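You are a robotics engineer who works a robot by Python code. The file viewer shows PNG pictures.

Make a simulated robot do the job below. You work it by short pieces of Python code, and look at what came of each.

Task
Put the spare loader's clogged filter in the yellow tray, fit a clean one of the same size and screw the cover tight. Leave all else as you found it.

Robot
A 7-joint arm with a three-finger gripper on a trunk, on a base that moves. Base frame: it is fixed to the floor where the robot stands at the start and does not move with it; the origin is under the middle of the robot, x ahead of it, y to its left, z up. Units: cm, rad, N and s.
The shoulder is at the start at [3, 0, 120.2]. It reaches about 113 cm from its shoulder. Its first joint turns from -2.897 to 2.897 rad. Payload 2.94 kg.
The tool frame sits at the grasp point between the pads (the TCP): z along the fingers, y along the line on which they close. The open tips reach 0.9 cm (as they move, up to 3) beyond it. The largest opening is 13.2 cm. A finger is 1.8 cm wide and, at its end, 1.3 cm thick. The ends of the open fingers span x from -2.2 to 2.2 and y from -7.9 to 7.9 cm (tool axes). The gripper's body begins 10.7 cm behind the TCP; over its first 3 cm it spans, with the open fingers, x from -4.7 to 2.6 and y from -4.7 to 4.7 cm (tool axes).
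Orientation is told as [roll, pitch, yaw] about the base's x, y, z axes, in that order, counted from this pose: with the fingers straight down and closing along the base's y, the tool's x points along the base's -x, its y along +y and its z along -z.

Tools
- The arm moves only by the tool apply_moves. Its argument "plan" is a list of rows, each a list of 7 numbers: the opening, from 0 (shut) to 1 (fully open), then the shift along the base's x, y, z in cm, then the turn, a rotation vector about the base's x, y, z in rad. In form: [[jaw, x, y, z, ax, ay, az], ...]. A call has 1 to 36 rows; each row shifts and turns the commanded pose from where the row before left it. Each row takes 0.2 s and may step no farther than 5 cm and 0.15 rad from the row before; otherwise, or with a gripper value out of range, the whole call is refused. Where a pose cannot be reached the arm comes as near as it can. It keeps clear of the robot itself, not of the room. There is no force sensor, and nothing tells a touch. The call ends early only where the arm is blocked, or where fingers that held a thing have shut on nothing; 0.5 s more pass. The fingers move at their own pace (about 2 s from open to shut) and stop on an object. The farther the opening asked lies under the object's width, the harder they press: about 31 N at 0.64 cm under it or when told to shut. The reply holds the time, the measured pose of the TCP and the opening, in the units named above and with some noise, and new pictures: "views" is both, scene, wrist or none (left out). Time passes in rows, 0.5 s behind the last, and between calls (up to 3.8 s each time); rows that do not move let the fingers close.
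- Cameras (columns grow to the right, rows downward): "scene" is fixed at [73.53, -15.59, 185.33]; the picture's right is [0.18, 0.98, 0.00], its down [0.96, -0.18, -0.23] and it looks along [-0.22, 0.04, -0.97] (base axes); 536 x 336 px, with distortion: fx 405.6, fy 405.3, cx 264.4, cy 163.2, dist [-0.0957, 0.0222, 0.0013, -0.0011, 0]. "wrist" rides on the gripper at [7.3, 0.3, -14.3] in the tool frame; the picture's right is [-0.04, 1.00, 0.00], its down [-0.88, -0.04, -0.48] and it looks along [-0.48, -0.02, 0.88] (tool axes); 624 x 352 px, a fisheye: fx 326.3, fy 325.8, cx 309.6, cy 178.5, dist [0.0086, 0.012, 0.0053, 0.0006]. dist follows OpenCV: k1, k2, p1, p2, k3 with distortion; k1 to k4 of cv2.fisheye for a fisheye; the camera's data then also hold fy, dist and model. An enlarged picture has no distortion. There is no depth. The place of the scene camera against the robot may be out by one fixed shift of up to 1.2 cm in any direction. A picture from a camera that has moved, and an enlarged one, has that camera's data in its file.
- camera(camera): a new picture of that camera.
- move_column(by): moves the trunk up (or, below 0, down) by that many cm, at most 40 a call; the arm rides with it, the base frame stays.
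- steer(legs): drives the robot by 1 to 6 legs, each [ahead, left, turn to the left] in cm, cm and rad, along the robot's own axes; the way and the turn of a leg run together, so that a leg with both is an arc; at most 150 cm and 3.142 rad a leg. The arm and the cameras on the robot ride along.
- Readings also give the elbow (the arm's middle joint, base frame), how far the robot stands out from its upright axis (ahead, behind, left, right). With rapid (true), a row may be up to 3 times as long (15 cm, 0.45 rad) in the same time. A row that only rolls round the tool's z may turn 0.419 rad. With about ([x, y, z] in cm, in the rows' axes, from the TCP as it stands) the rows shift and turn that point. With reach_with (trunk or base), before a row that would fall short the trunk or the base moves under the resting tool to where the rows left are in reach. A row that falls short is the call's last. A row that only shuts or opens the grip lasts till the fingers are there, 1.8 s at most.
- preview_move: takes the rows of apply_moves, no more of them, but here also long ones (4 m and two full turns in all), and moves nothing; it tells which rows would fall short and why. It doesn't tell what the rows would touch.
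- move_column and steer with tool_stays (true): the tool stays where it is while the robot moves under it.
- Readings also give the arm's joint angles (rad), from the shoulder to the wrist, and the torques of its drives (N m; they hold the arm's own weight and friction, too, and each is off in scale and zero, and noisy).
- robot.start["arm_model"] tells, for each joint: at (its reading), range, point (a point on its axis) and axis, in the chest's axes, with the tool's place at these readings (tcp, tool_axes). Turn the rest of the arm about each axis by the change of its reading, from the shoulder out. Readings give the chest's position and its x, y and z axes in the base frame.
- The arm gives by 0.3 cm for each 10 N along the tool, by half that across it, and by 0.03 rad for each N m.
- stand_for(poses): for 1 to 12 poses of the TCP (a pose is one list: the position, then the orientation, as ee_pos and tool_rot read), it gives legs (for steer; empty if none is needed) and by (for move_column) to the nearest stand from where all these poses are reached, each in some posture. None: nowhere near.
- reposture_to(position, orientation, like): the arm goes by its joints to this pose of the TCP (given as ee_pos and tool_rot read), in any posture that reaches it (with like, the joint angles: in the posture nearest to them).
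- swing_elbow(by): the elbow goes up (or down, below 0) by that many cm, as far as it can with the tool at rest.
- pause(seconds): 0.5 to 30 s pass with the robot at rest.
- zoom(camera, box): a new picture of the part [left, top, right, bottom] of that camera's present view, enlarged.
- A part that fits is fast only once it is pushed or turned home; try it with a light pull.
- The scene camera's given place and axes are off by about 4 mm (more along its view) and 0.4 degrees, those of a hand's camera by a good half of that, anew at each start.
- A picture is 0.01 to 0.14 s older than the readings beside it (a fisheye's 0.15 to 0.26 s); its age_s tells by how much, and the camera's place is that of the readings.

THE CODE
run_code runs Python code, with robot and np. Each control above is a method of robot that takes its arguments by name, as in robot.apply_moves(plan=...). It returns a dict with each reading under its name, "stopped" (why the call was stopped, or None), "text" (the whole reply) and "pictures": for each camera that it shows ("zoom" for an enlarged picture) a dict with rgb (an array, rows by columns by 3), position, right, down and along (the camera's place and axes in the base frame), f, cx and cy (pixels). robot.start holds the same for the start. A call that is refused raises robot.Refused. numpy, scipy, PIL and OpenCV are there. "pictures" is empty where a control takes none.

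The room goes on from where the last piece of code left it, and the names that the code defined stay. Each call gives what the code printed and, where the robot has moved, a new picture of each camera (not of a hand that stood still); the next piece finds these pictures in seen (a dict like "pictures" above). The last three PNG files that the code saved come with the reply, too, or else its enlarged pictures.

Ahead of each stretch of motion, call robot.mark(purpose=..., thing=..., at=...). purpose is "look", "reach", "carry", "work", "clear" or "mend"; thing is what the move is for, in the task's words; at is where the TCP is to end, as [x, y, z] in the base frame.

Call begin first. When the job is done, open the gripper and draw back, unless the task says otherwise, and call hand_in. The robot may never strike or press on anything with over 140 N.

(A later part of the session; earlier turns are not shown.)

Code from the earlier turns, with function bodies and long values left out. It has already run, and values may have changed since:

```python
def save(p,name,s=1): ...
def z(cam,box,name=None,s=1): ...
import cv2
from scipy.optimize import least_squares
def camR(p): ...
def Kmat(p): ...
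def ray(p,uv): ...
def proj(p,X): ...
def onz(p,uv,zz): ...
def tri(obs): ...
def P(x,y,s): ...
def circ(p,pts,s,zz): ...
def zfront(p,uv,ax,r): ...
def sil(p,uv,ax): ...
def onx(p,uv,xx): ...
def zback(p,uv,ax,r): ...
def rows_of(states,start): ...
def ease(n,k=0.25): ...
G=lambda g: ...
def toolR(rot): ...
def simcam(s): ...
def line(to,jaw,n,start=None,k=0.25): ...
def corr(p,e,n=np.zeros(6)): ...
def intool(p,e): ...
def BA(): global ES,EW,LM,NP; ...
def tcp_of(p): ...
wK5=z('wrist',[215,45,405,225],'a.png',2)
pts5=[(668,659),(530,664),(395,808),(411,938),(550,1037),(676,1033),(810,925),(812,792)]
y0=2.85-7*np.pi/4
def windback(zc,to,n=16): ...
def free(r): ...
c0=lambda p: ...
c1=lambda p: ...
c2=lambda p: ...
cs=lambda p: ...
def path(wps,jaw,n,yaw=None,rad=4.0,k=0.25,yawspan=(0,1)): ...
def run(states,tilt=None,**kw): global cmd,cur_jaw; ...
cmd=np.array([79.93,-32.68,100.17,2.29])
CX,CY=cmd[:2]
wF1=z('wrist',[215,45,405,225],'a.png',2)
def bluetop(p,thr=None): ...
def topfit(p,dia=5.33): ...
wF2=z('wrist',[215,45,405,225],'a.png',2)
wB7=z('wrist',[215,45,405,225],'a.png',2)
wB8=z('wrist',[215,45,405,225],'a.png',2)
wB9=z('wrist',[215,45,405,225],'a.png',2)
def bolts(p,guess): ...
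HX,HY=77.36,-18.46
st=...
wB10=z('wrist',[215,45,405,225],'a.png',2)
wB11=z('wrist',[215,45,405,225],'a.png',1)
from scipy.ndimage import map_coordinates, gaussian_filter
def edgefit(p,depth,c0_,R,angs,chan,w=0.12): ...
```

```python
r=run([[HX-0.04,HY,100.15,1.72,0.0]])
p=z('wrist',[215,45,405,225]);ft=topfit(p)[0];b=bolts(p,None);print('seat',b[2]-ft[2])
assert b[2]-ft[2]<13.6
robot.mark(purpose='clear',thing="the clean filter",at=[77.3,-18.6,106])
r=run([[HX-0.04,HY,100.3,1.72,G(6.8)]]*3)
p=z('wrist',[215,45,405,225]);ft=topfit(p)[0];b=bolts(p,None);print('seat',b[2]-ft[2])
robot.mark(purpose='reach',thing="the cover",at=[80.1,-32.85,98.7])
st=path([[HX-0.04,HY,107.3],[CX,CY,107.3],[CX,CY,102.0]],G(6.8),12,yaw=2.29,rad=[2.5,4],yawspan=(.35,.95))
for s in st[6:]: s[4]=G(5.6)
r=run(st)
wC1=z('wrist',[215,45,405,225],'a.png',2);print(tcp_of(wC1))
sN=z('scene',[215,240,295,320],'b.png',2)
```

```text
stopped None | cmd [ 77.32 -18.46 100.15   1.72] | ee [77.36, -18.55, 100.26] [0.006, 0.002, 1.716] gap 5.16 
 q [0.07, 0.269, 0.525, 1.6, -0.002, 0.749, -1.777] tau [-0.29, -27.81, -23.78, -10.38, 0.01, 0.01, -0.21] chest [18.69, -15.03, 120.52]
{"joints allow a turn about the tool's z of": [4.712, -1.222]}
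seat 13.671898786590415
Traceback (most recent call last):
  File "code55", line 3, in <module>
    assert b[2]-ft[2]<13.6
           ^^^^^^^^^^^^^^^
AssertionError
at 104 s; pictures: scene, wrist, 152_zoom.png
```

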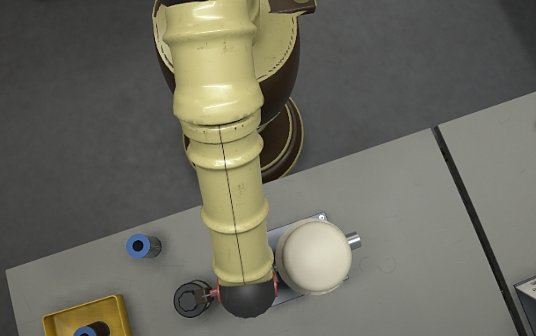

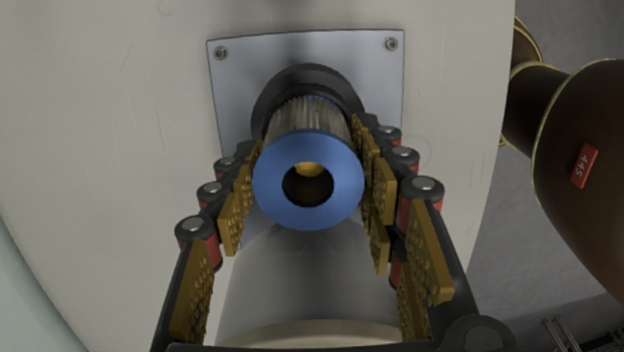

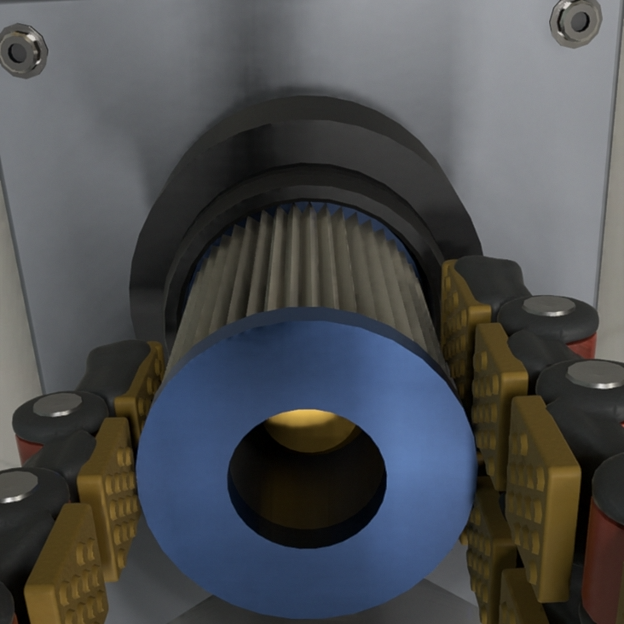

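```python
r=run([[HX-0.04,HY,99.75,1.72,0.0]]*2)
p=z('wrist',[215,45,405,225]);ft=topfit(p)[0];b=bolts(p,None);print('seat',b[2]-ft[2])
assert b[2]-ft[2]<13.6
robot.mark(purpose='clear',thing="the clean filter",at=[77.3,-18.6,106])
r=run([[HX-0.04,HY,99.9,1.72,G(6.8)]]*3)
p=z('wrist',[215,45,405,225],'c.png',1);ft=topfit(p)[0];b=bolts(p,None);print('seat',b[2]-ft[2])
assert b[2]-ft[2]<13.6
robot.mark(purpose='reach',thing="the cover",at=[80.1,-32.85,98.7])
st=path([[HX-0.04,HY,107.3],[CX,CY,107.3],[CX,CY,102.0]],G(6.8),12,yaw=2.29,rad=[2.5,4],yawspan=(.35,.95))
for s in st[6:]: s[4]=G(5.6)
r=run(st)
wC1=z('wrist',[215,45,405,225],'a.png',2);print(tcp_of(wC1))
sN=z('scene',[215,240,295,320],'b.png',2)
```

```text
stopped None | cmd [ 77.32 -18.46  99.75   1.72] | ee [77.36, -18.55, 100.26] [0.006, 0.002, 1.716] gap 5.16 
 q [0.07, 0.272, 0.524, 1.597, -0.002, 0.749, -1.777] tau [-0.13, -23.63, -20.12, -8.92, 0.05, -0.1, -0.21] chest [18.55, -15.11, 120.43]
{"joints allow a turn about the tool's z of": [4.712, -1.222]}
seat 13.446131672964354
stopped None | cmd [ 77.32 -18.46  99.9    1.72] | ee [77.36, -18.57, 99.98] [0.006, 0.002, 1.716] gap 6.77 
 q [0.07, 0.271, 0.527, 1.6, -0.003, 0.744, -1.777] tau [-0.37, -27.05, -22.49, -9.73, 0.03, 0.35, -0.18] chest [18.74, -15.06, 120.36]
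{"joints allow a turn about the tool's z of": [4.712, -1.222]}
Traceback (most recent call last):
  File "code56", line 6, in <module>
    p=z('wrist',[215,45,405,225],'c.png',1);ft=topfit(p)[0];b=bolts(p,None);print('seat',b[2]-ft[2])
                                                              ~~~~~^^^^^^^^
  File "code52", line 9, in bolts
    out.append((x0+i+28+sub(*m[j,i-1:i+2]),y0_+j+28+sub(*m[j-1:j+2,i])))
                        ~~~^^^^^^^^^^^^^^^
TypeError: bolts.<locals>.<lambda>() missing 3 required positional arguments: 'a', 'b', and 'c'
at 105 s; pictures: scene, wrist, c.png
```

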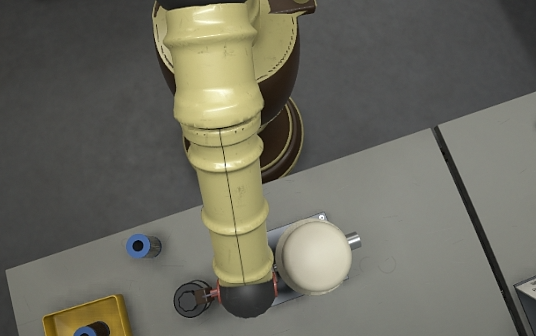

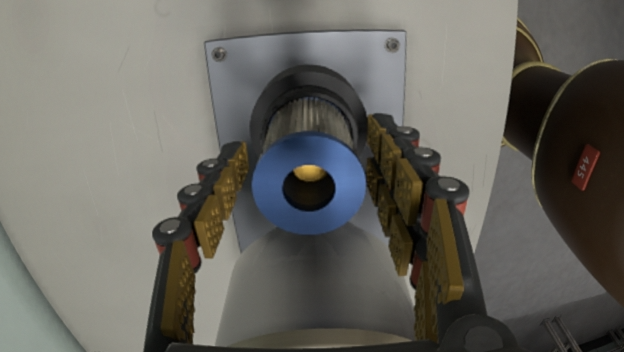

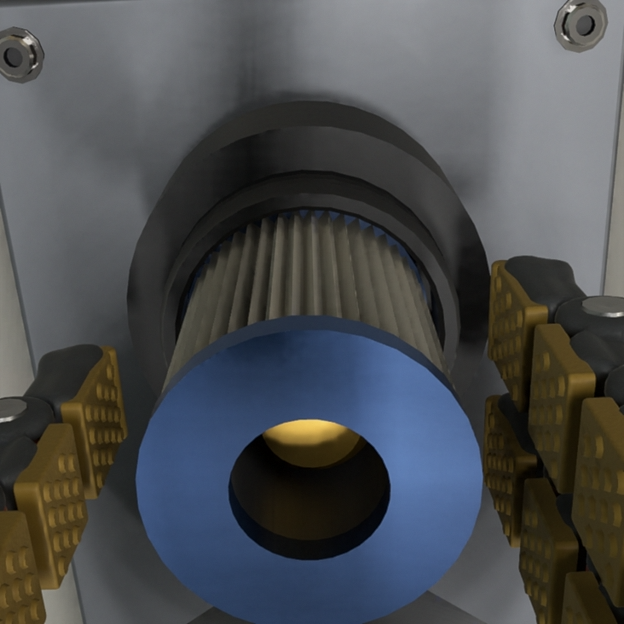

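```python
robot.mark(purpose='reach',thing="the cover",at=[80.1,-32.85,98.7])
st=path([[HX-0.04,HY,107.3],[CX,CY,107.3],[CX,CY,102.0]],G(6.8),12,yaw=2.29,rad=[2.5,4],yawspan=(.35,.95))
for s in st[6:]: s[4]=G(5.6)
r=run(st,tilt=(-0.003,0))
wC1=z('wrist',[215,45,405,225],'a.png',2);print(tcp_of(wC1))
sN=z('scene',[215,240,295,320],'b.png',2)
```

```text
stopped None | cmd [ 79.93 -32.68 102.     2.29] | ee [80.0, -32.89, 102.03] [-0.002, 0.001, 2.283] gap 5.57 
 q [0.3, 0.361, 0.469, 1.466, 0.003, 0.84, -2.578] tau [-0.2, -30.58, -23.6, -10.2, -0.02, 0.21, -0.2] chest [18.79, -15.34, 120.5]
{"joints allow a turn about the tool's z of": [5.585, -0.349]}
(array([ 80.03, -32.86, 102.07]), [-0.002, 0.0023, 2.2822])
at 109 s; pictures: scene, wrist, a.png, b.png
```

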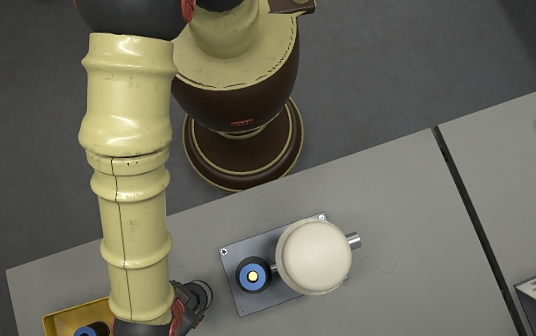

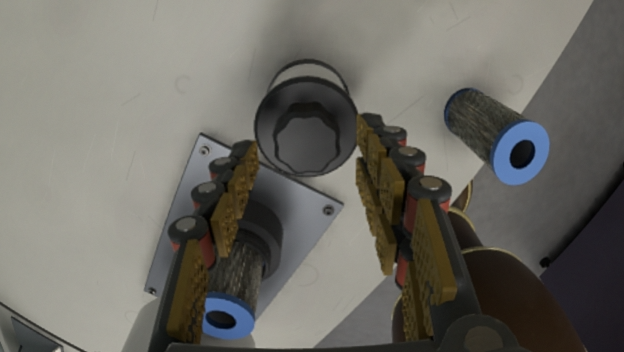

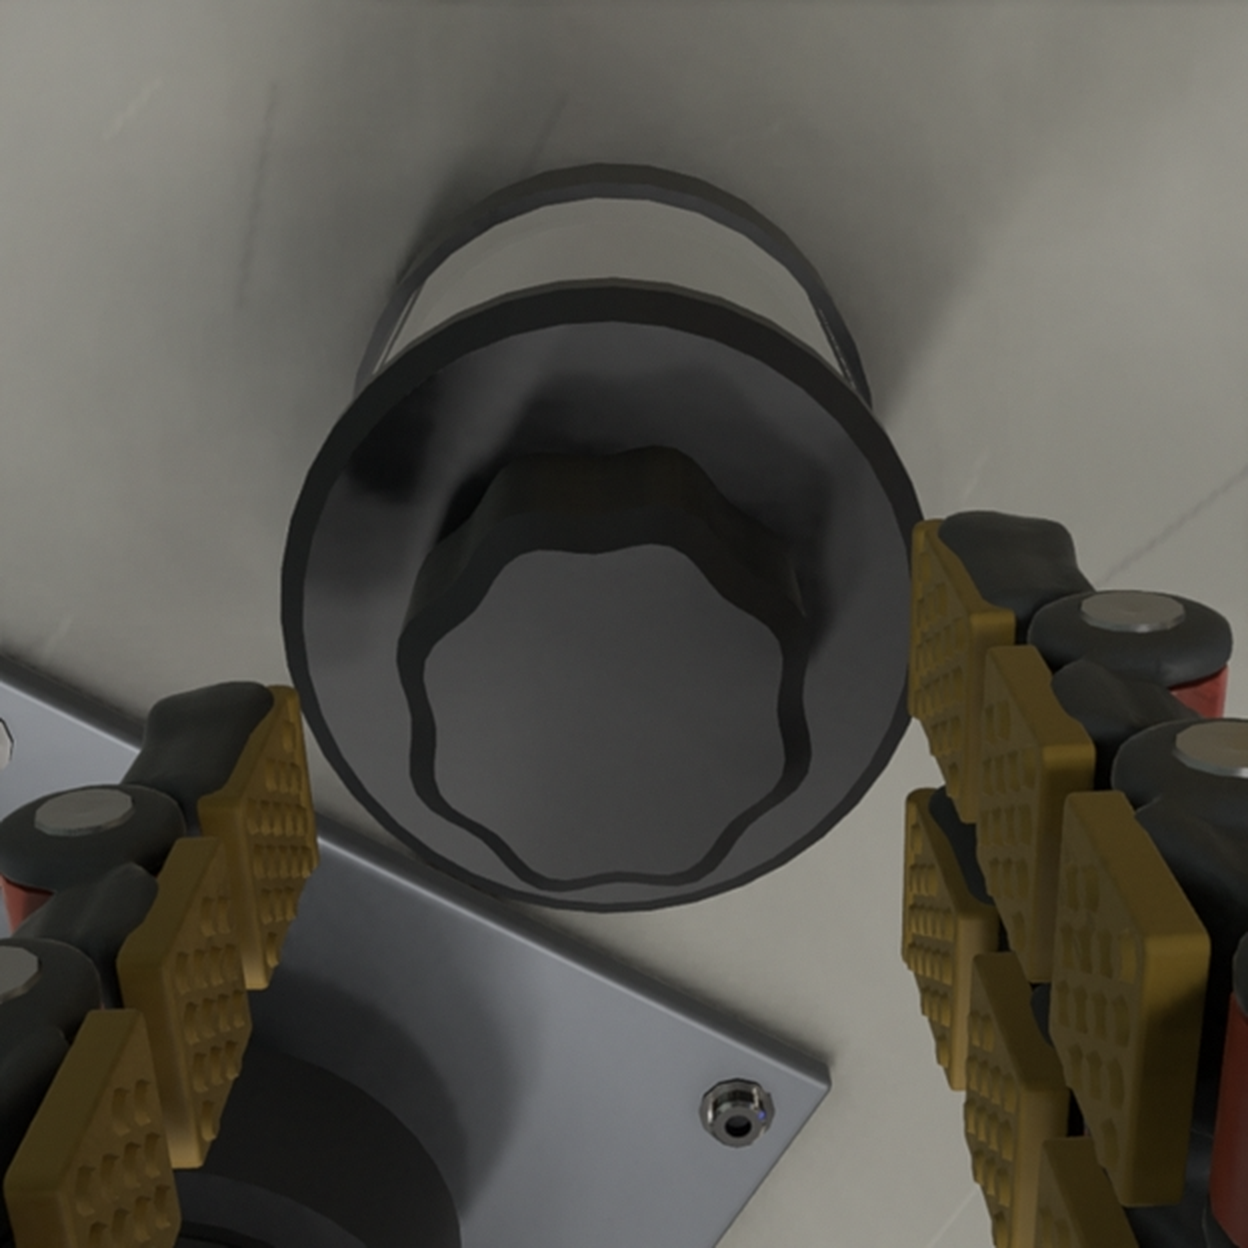

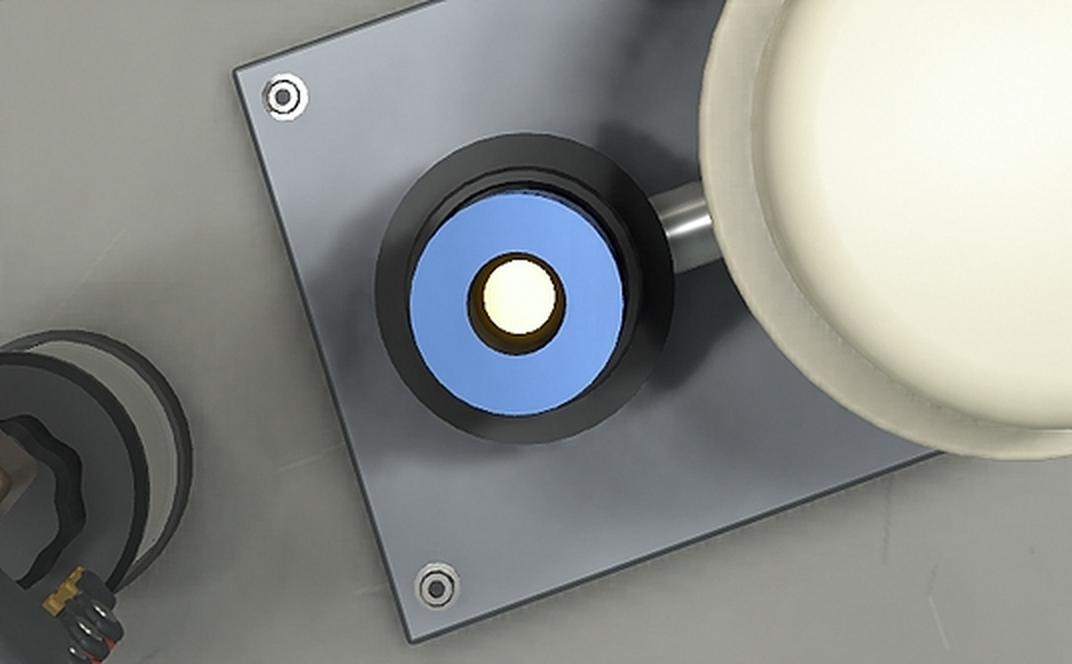

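```python
q=intool(wC1,EW)
pc=[(657,545),(535,550),(424,667),(438,785),(553,880),(667,876),(783,773),(783,655)]
k5=onz(intool(wK5,EW),[P(*a,2) for a in pts5],0.9);r5=np.linalg.norm(k5-k5.mean(0),axis=1).mean();print(k5.mean(0),r5)
kt=onz(q,[P(*a,2) for a in pc],4.2);print(kt.mean(0),np.linalg.norm(kt-kt.mean(0),axis=1).mean())
d=(kt.mean(0)-k5.mean(0))*[1,1,0];db=toolR([0,0,2.29])@d;print(db)
assert np.linalg.norm(db)<0.3
CX+=db[0];CY+=db[1]
st=line([CX,CY,98.7,2.295],G(5.6),4)
st+=[st[-1][:4]+[0.0]]
r=run(st,tilt=(0.001,0))
wC2=z('wrist',[215,45,405,225],'a.png',2);print(tcp_of(wC2))
```

```text
[-0.06 -0.01  0.9 ] 1.8610700462309337
[-0.12 -0.05  4.2 ] 1.8803335109950665
[-0.01  0.07  0.  ]
stopped None | cmd [ 79.92 -32.61  98.7    2.29] | ee [79.99, -32.63, 98.73] [0.002, -0.004, 2.293] gap 3.96 
 q [0.297, 0.398, 0.492, 1.459, 0.003, 0.791, -2.585] tau [-0.56, -31.2, -24.18, -10.32, 0.08, 0.23, -0.27] chest [18.81, -15.35, 120.5]
{"joints allow a turn about the tool's z of": [5.585, -0.349]}
(array([ 80.05, -32.64,  98.83]), [0.002, -0.0037, 2.2911])
at 111 s; pictures: scene, wrist, a.png
```

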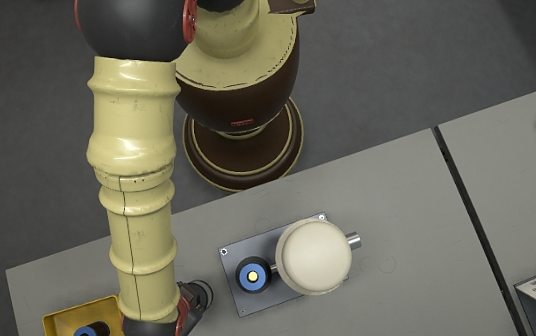

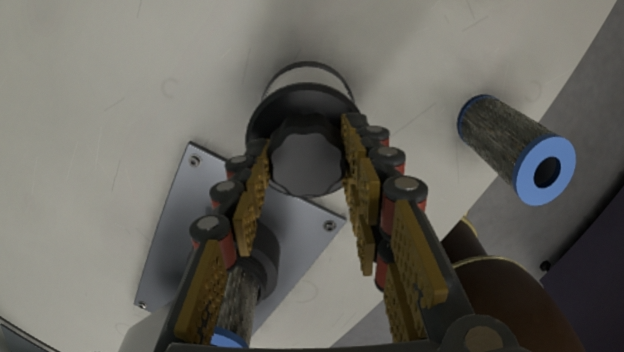

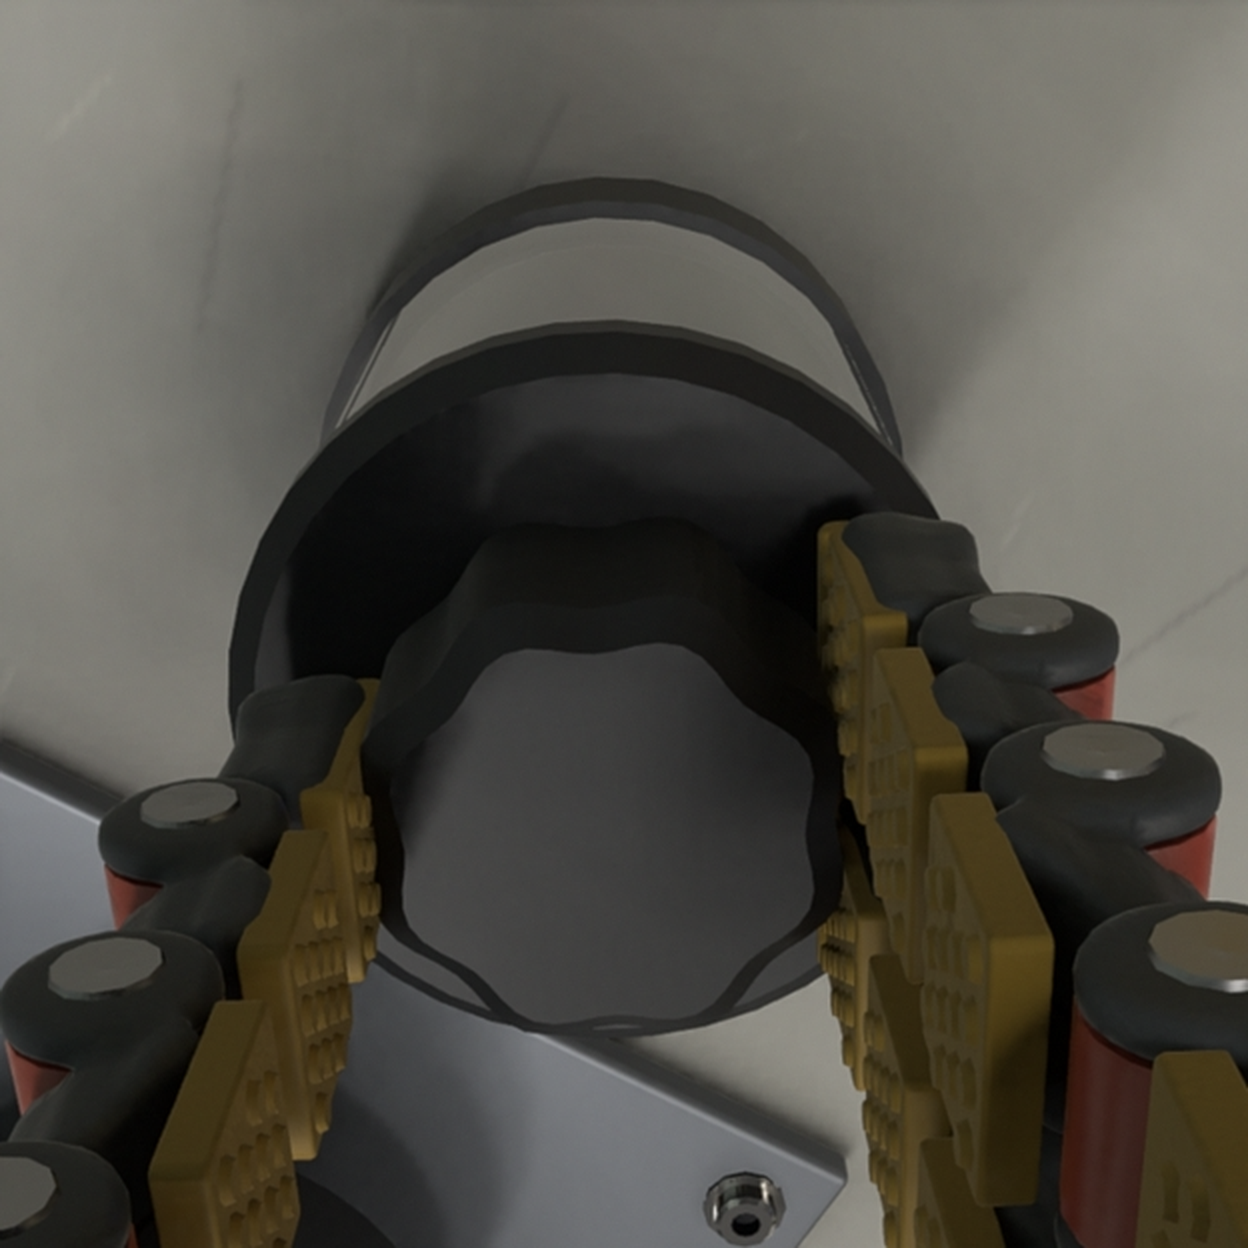

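```python
HX,HY=77.15,-18.33
robot.mark(purpose='carry',thing="the cover",at=[77.2,-18.5,107.0])
st=path([[CX,CY,118.5],[HX,HY,118.5],[HX,HY,115.3]],0.0,17,yaw=2.85,rad=[7,2.5],yawspan=(.15,.95))
r=run(st,tilt=(0,0.002))
e=np.array(r['ee_pos'][:2])-[77.15,-18.48];print(e)
assert np.linalg.norm(e)<0.35
r=run(line([HX,HY,108.0,2.85],0.0,7))
wC3=z('wrist',[215,45,405,225],'a.png',2);print(tcp_of(wC3))
```

```text
stopped None | cmd [ 77.15 -18.33 115.3    2.85] | ee [77.27, -18.66, 115.4] [-0.002, 0.003, 2.844] gap 3.96 
 q [0.068, 0.131, 0.401, 1.569, 0.002, 1.033, -2.908] tau [0.1, -25.97, -22.95, -12.17, 0.0, 0.19, -0.2] chest [18.66, -15.03, 120.4]
{"joints allow a turn about the tool's z of": [5.934, 0.0]}
[ 0.12 -0.18]
stopped None | cmd [ 77.15 -18.33 108.     2.85] | ee [77.21, -18.43, 108.17] [0.0, 0.003, 2.844] gap 3.96 
 q [0.068, 0.175, 0.469, 1.602, 0.002, 0.888, -2.906] tau [-0.39, -27.03, -24.05, -11.27, 0.05, 0.19, -0.25] chest [18.7, -15.03, 120.4]
{"joints allow a turn about the tool's z of": [5.934, 0.0]}
(array([ 77.17, -18.59, 108.26]), [0.0003, 0.0028, 2.8438])
at 117 s; pictures: scene, wrist, a.png
```

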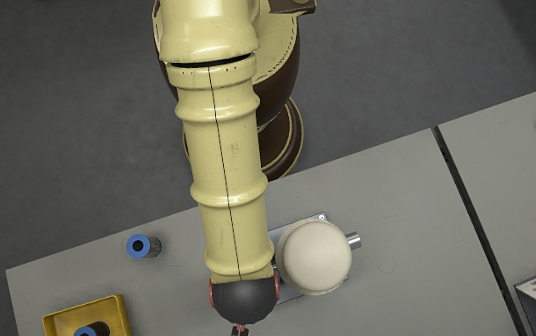

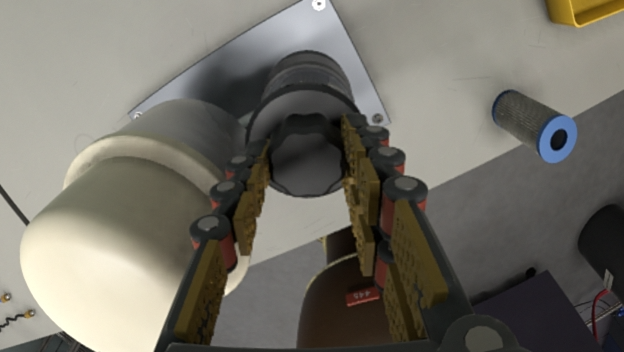

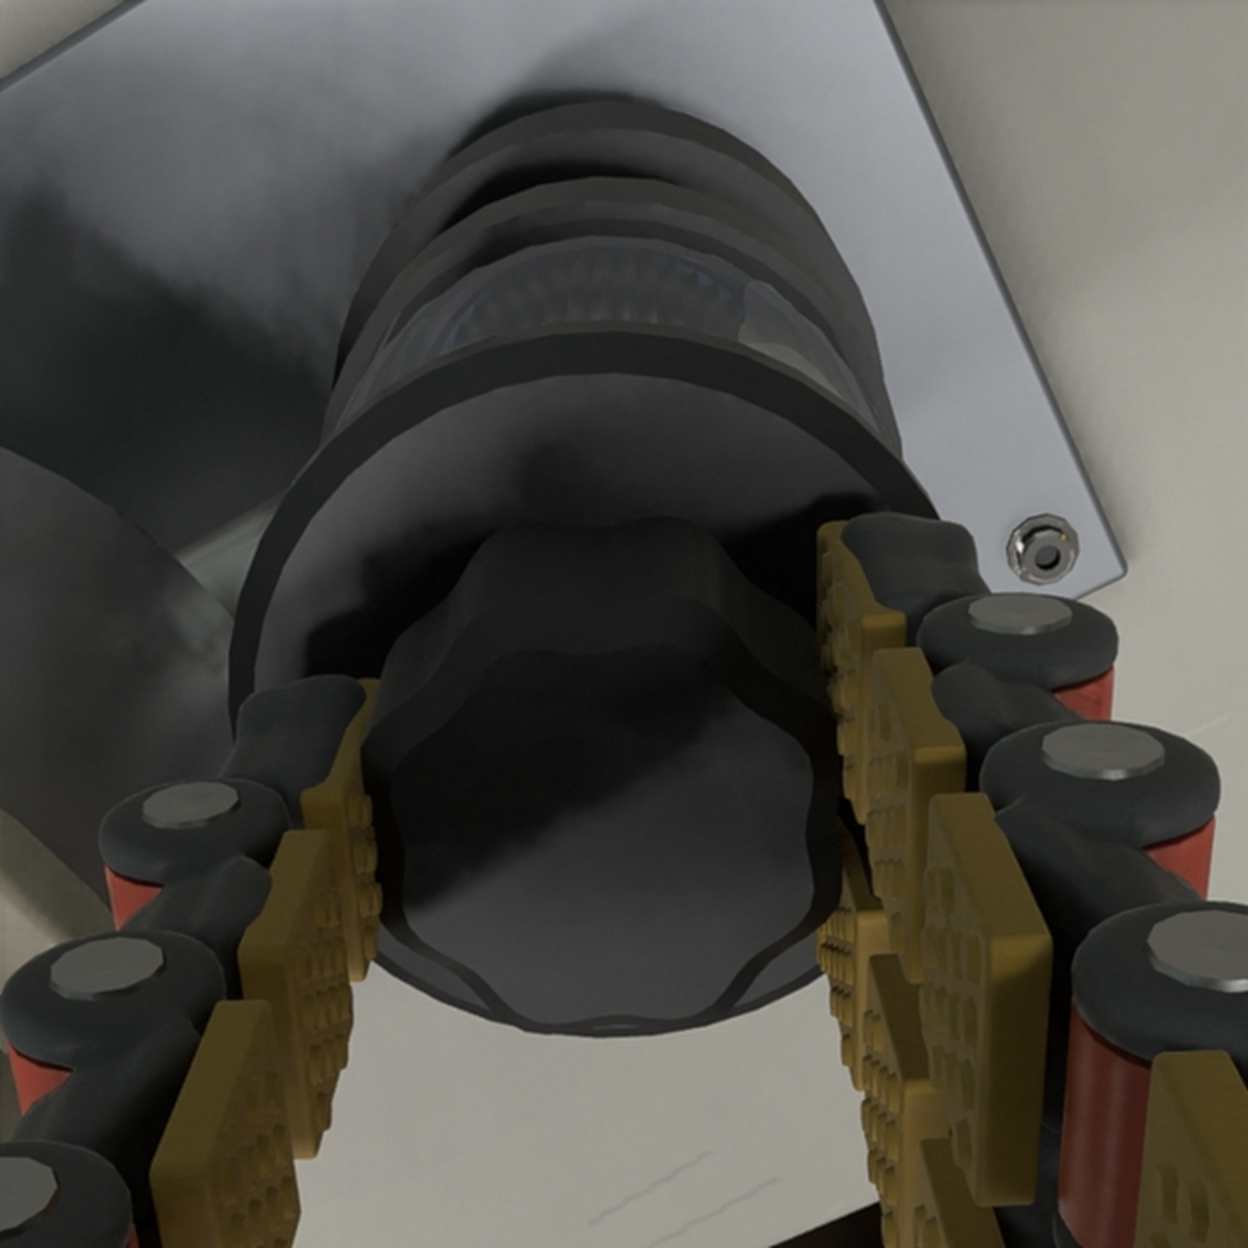

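```python
r=run([[HX,HY,zz,2.85,0.0] for zz in (107.5,107.1,106.8,106.65)])
wC4=z('wrist',[215,45,405,225],'a.png',2);print(tcp_of(wC4))
```

```text
stopped None | cmd [ 77.15 -18.33 106.65   2.85] | ee [77.1, -18.39, 106.94] [0.0, 0.003, 2.844] gap 3.96 
 q [0.068, 0.187, 0.48, 1.602, 0.002, 0.866, -2.906] tau [-1.09, -25.21, -22.54, -10.81, 0.26, -0.13, -0.21] chest [18.65, -15.0, 120.4]
{"joints allow a turn about the tool's z of": [5.76, 0.0]}
(array([ 77.08, -18.54, 106.96]), [-0.0011, 0.0014, 2.8455])
at 119 s; pictures: scene, wrist, a.png
```

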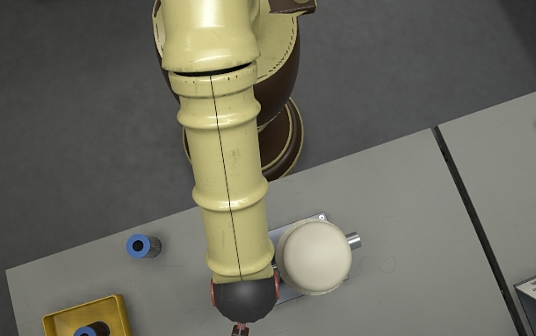

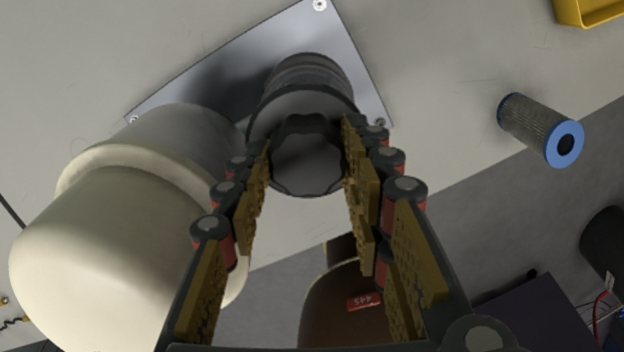

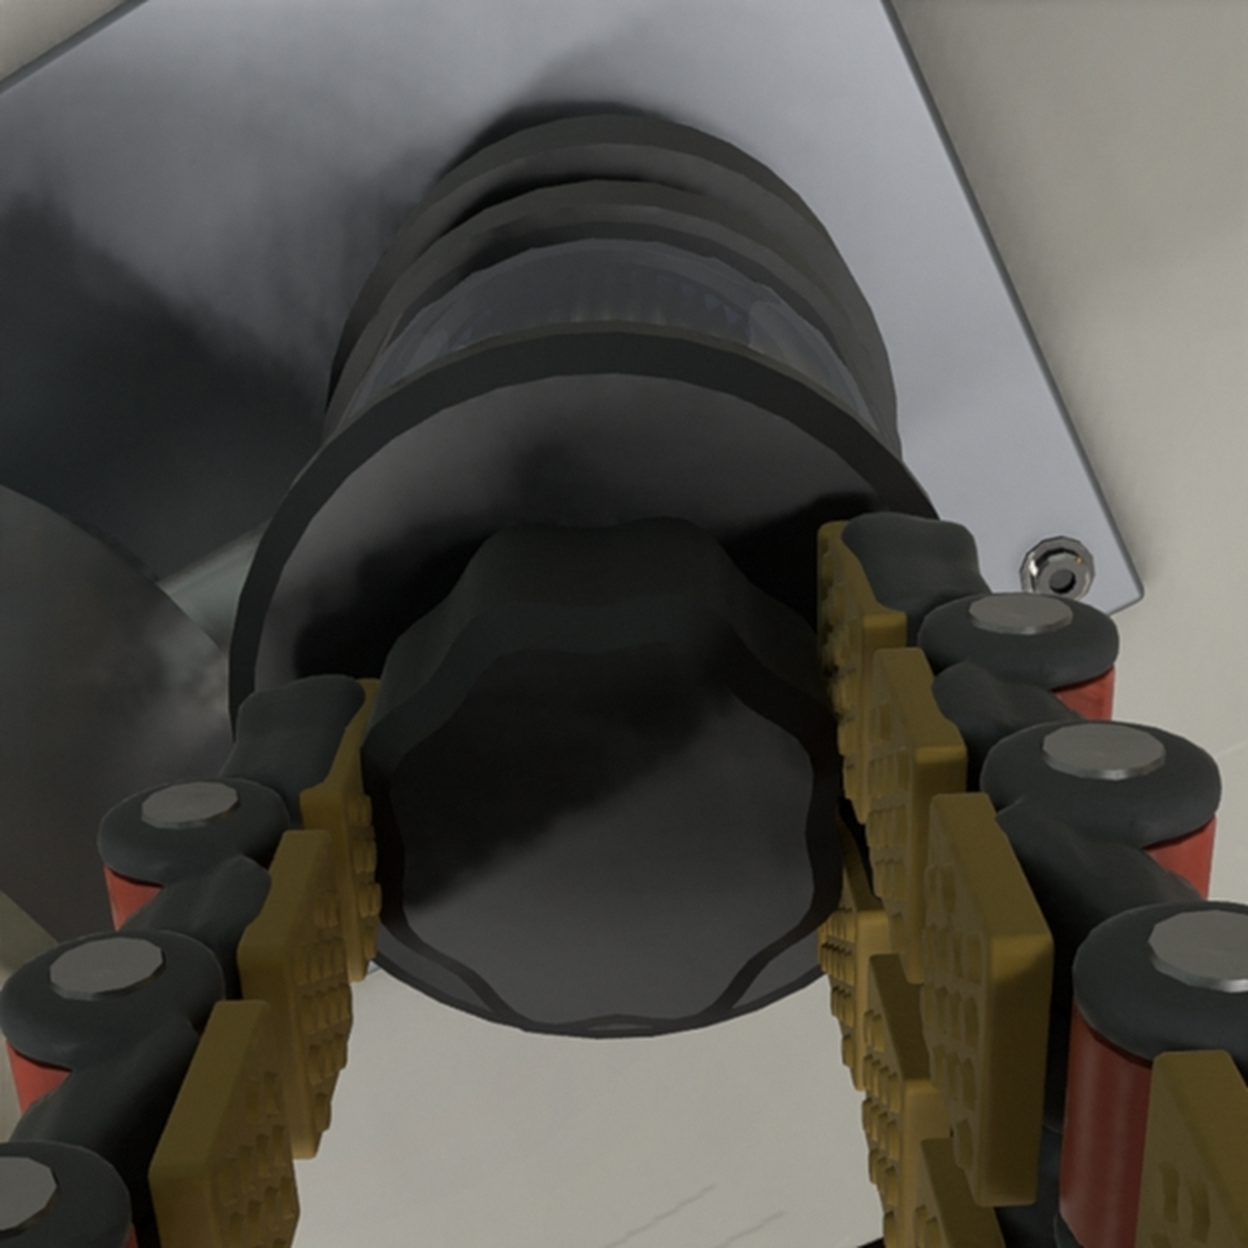

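```python
HX,HY=77.21,-18.35
robot.mark(purpose='work',thing="the cover",at=[77.2,-18.5,106.6])
def sweep(zc,to,n=20):
    st=[[HX,HY,zc,cmd[3]-0.08,0.0]]
    st+=line([HX,HY,zc,to],0.0,n,st[-1],k=0.12)
    return run(st)
r=sweep(106.42,y0,22)
wC5=z('wrist',[215,45,405,225],'a.png',2);print(tcp_of(wC5))
```

```text
stopped None | cmd [ 77.21 -18.35 106.42  -2.65] | ee [77.3, -18.52, 106.64] [-0.002, 0.002, -2.647] gap 3.96 
 q [0.07, 0.188, 0.49, 1.595, 0.003, 0.862, 2.583] tau [0.08, -25.73, -23.33, -11.79, -0.07, -0.52, -0.2] chest [18.72, -15.06, 120.37]
{"joints allow a turn about the tool's z of": [0.349, -5.585]}
(array([ 77.16, -18.69, 106.67]), [-0.0005, 0.0017, -2.646])
at 123 s; pictures: scene, wrist, a.png
```

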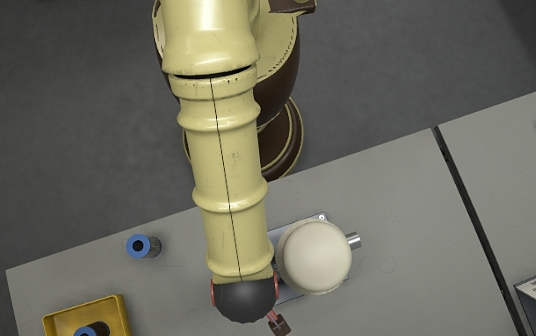

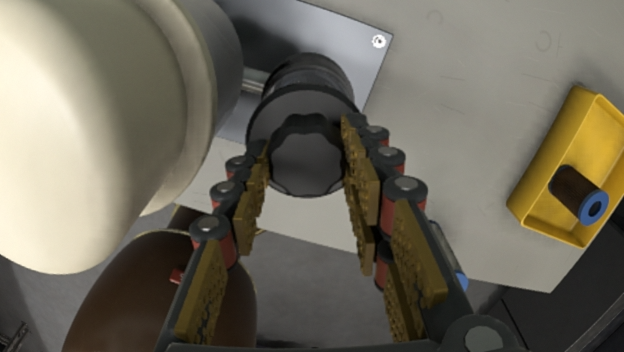

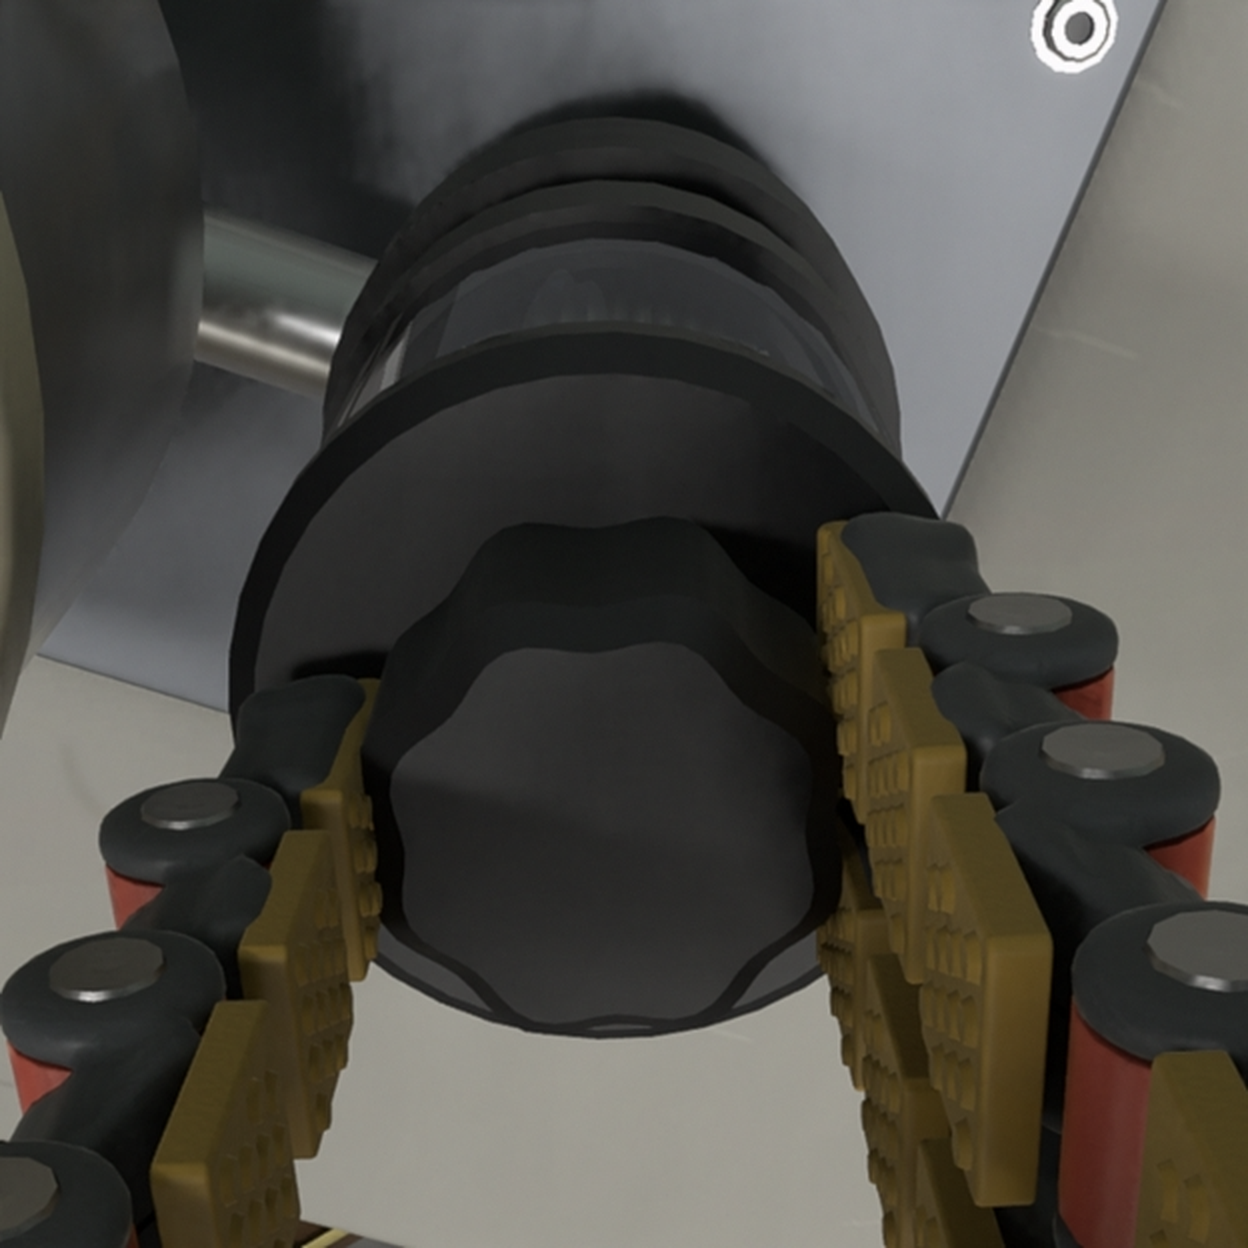

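```python
for zg,zs in ((106.55,106.2),(106.2,105.85)):
    robot.mark(purpose='reach',thing="the cover",at=[77.2,-18.5,zg+.1])
    r=windback(zg,2.85)
    assert not r['stopped']
    robot.mark(purpose='work',thing="the cover",at=[77.2,-18.5,zs+.1])
    st=[[HX,HY,zg,2.85,0.0],[HX,HY,zs,2.77,0.0]]
    st+=line([HX,HY,zs,y0],0.0,20,st[-1],k=0.12)
    r=run(st)
    if r['stopped'] or abs(r['tool_rot'][2]-y0)>0.02 or abs(r['finger_gap']-3.96)>0.1 or abs(r['joint torques'][6]+0.2)>0.25: break
wC6=z('wrist',[215,45,405,225],'a.png',2);print(tcp_of(wC6))
```

```text
stopped None | cmd [ 77.21 -18.35 106.55   2.85] | ee [77.34, -18.46, 106.6] [0.001, -0.001, 2.852] gap 5.1 
 q [0.068, 0.187, 0.494, 1.592, 0.0, 0.866, -2.913] tau [-0.58, -26.9, -22.65, -11.02, 0.09, 0.16, -0.2] chest [18.68, -15.16, 120.38]
{"joints allow a turn about the tool's z of": [5.934, 0.0]}
stopped None | cmd [ 77.21 -18.35 106.2   -2.65] | ee [77.24, -18.45, 106.34] [0.002, 0.003, -2.649] gap 3.97 
 q [0.068, 0.185, 0.503, 1.592, 0.002, 0.855, 2.585] tau [0.11, -25.55, -22.49, -10.56, -0.06, 0.26, -0.29] chest [18.66, -15.15, 120.38]
{"joints allow a turn about the tool's z of": [0.349, -5.585]}
stopped None | cmd [ 77.21 -18.35 106.2    2.85] | ee [77.29, -18.54, 106.31] [-0.004, 0.003, 2.853] gap 5.07 
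 q [0.07, 0.185, 0.504, 1.59, 0.005, 0.857, -2.92] tau [-0.29, -25.93, -22.71, -11.12, 0.09, 0.14, -0.16] chest [18.66, -15.17, 120.38]
{"joints allow a turn about the tool's z of": [5.934, 0.0]}
stopped None | cmd [ 77.21 -18.35 105.85  -2.65] | ee [77.24, -18.43, 105.99] [-0.001, -0.001, -2.645] gap 3.96 
 q [0.068, 0.204, 0.478, 1.606, 0.003, 0.85, 2.583] tau [-0.35, -26.92, -22.41, -11.08, -0.1, -0.3, -0.14] chest [18.67, -15.15, 120.38]
{"joints allow a turn about the tool's z of": [0.349, -5.585]}
(array([ 77.26, -18.57, 106.05]), [-0.0011, 0.0008, -2.6462])
at 144 s; pictures: scene, wrist, a.png
```

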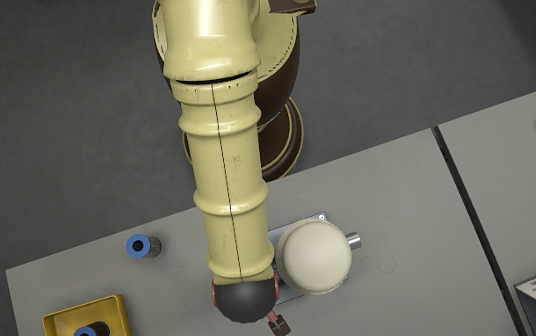

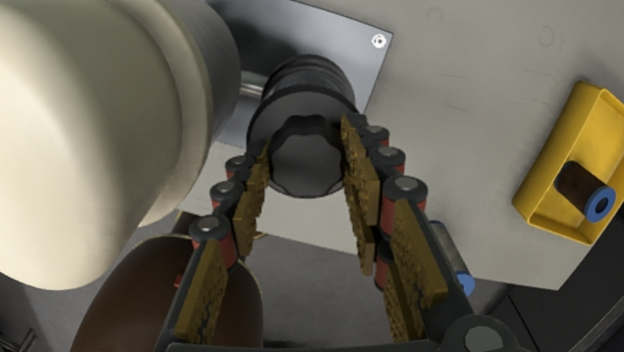

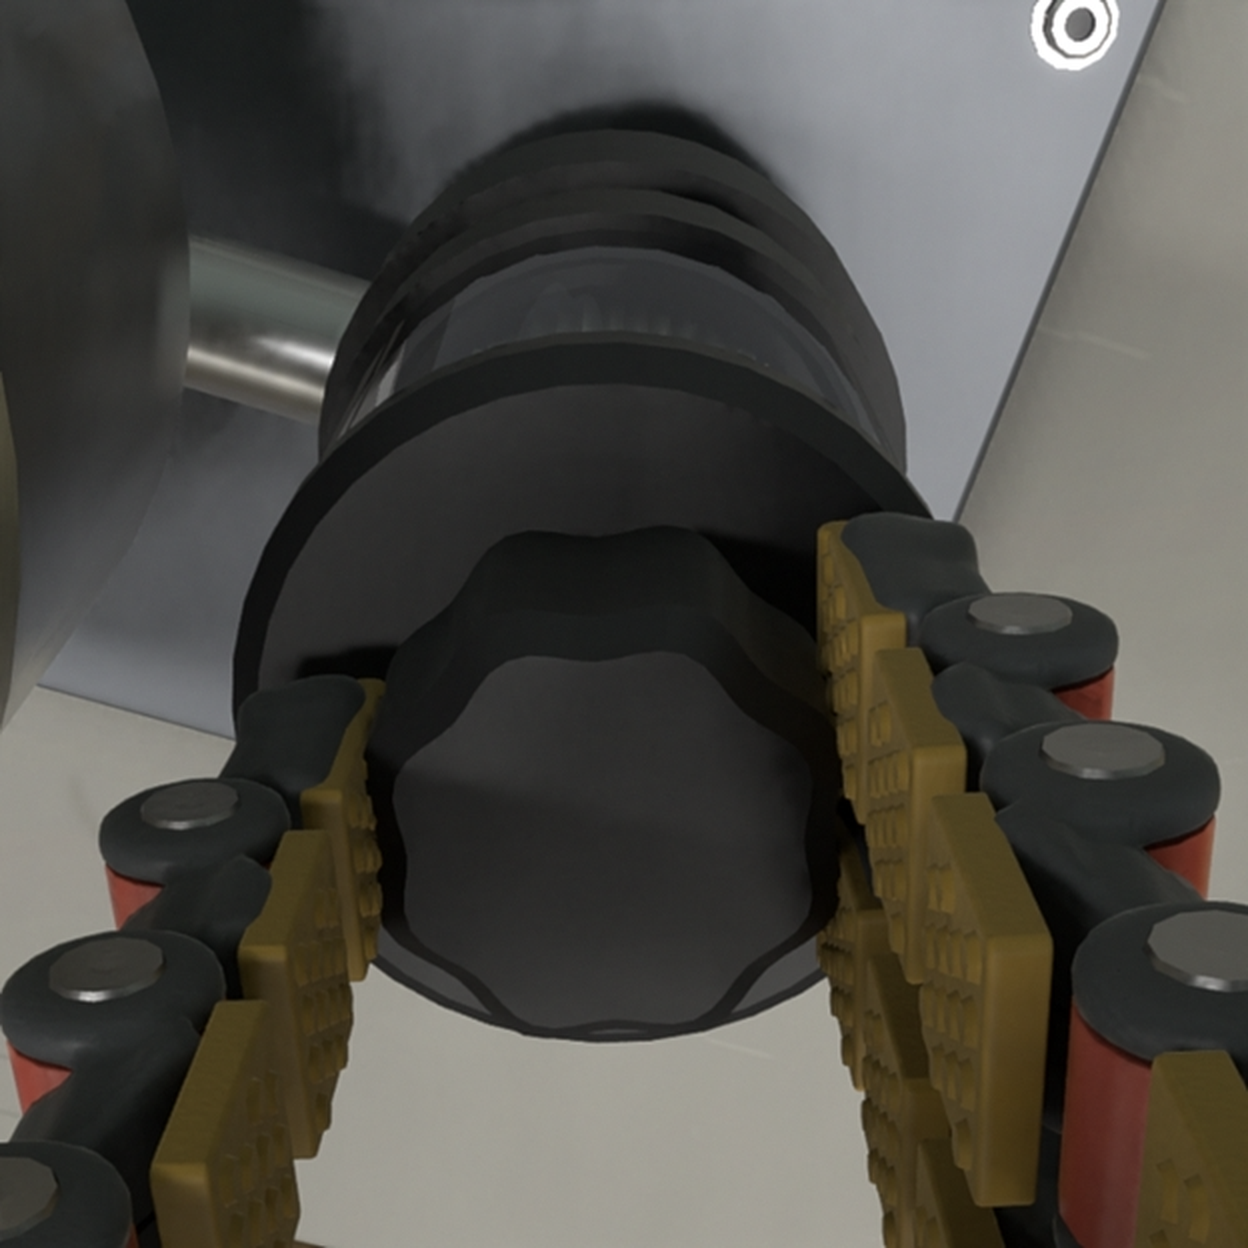

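```python
robot.mark(purpose='reach',thing="the cover",at=[77.2,-18.5,106.0])
y1=y0+5*np.pi/4
r=windback(106.15,y1,12)
assert not r['stopped']
robot.mark(purpose='work',thing="the cover",at=[77.2,-18.5,105.8])
def tight(r): return bool(r['stopped']) or abs(r['tool_rot'][2]-cmd[3])>0.015 or abs(r['finger_gap']-3.96)>0.08 or abs(r['joint torques'][6]+0.21)>0.2
st=[[HX,HY,105.85,y1,G(5.05)],[HX,HY,105.85,y1,0.0],[HX,HY,105.68,y1-0.1,0.0]]
st+=line([HX,HY,105.68,y1-1.3],0.0,6,st[-1],k=0.2)
r=run(st)
for a in (1.75,2.1,2.3,2.5,2.7,2.9,3.1):
    if tight(r): break
    r=run(line([HX,HY,105.68,y1-a],0.0,3 if a<2.2 else 2))
print('turned',y1-cmd[3])
wC7=z('wrist',[215,45,405,225],'a.png',2);print(tcp_of(wC7))
```

```text
stopped None | cmd [ 77.21 -18.35 106.15   1.28] | ee [77.35, -18.56, 106.15] [0.003, 0.004, 1.279] gap 5.06 
 q [0.068, 0.199, 0.483, 1.599, -0.003, 0.857, -1.339] tau [-0.66, -26.28, -22.96, -10.93, -0.09, 0.45, -0.22] chest [18.68, -15.16, 120.38]
{"joints allow a turn about the tool's z of": [4.363, -1.571]}
stopped None | cmd [ 77.21 -18.35 105.68  -0.02] | ee [77.24, -18.49, 105.81] [0.004, 0.008, -0.022] gap 3.96 
 q [0.07, 0.206, 0.489, 1.593, 0.005, 0.857, -0.045] tau [-0.1, -24.22, -22.27, -11.14, -0.02, -0.93, -0.22] chest [18.5, -15.12, 120.39]
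{"joints allow a turn about the tool's z of": [2.967, -2.967]}
stopped None | cmd [ 77.21 -18.35 105.68  -0.47] | ee [77.25, -18.48, 105.78] [0.004, 0.007, -0.466] gap 3.96 
 q [0.07, 0.204, 0.49, 1.595, 0.009, 0.855, 0.396] tau [0.11, -27.08, -23.58, -12.24, 0.09, -0.54, -0.19] chest [18.55, -15.12, 120.39]
{"joints allow a turn about the tool's z of": [2.443, -3.316]}
stopped None | cmd [ 77.21 -18.35 105.68  -0.82] | ee [77.25, -18.48, 105.76] [0.002, 0.008, -0.814] gap 3.96 
 q [0.072, 0.202, 0.492, 1.597, 0.01, 0.852, 0.742] tau [0.44, -25.78, -23.31, -11.32, 0.02, -0.29, -0.03] chest [18.55, -15.13, 120.39]
{"joints allow a turn about the tool's z of": [2.094, -3.665]}
stopped None | cmd [ 77.21 -18.35 105.68  -1.02] | ee [77.21, -18.41, 105.86] [0.003, 0.008, -1.013] gap 3.96 
 q [0.072, 0.202, 0.492, 1.597, 0.01, 0.85, 0.941] tau [0.08, -25.26, -22.96, -11.55, 0.01, -0.52, 0.05] chest [18.53, -15.13, 120.39]
{"joints allow a turn about the tool's z of": [1.92, -3.84]}
turned 2.3
(array([ 77.13, -18.47, 105.78]), [0.002, 0.0071, -1.0099])
at 154 s; pictures: scene, wrist, a.png
```

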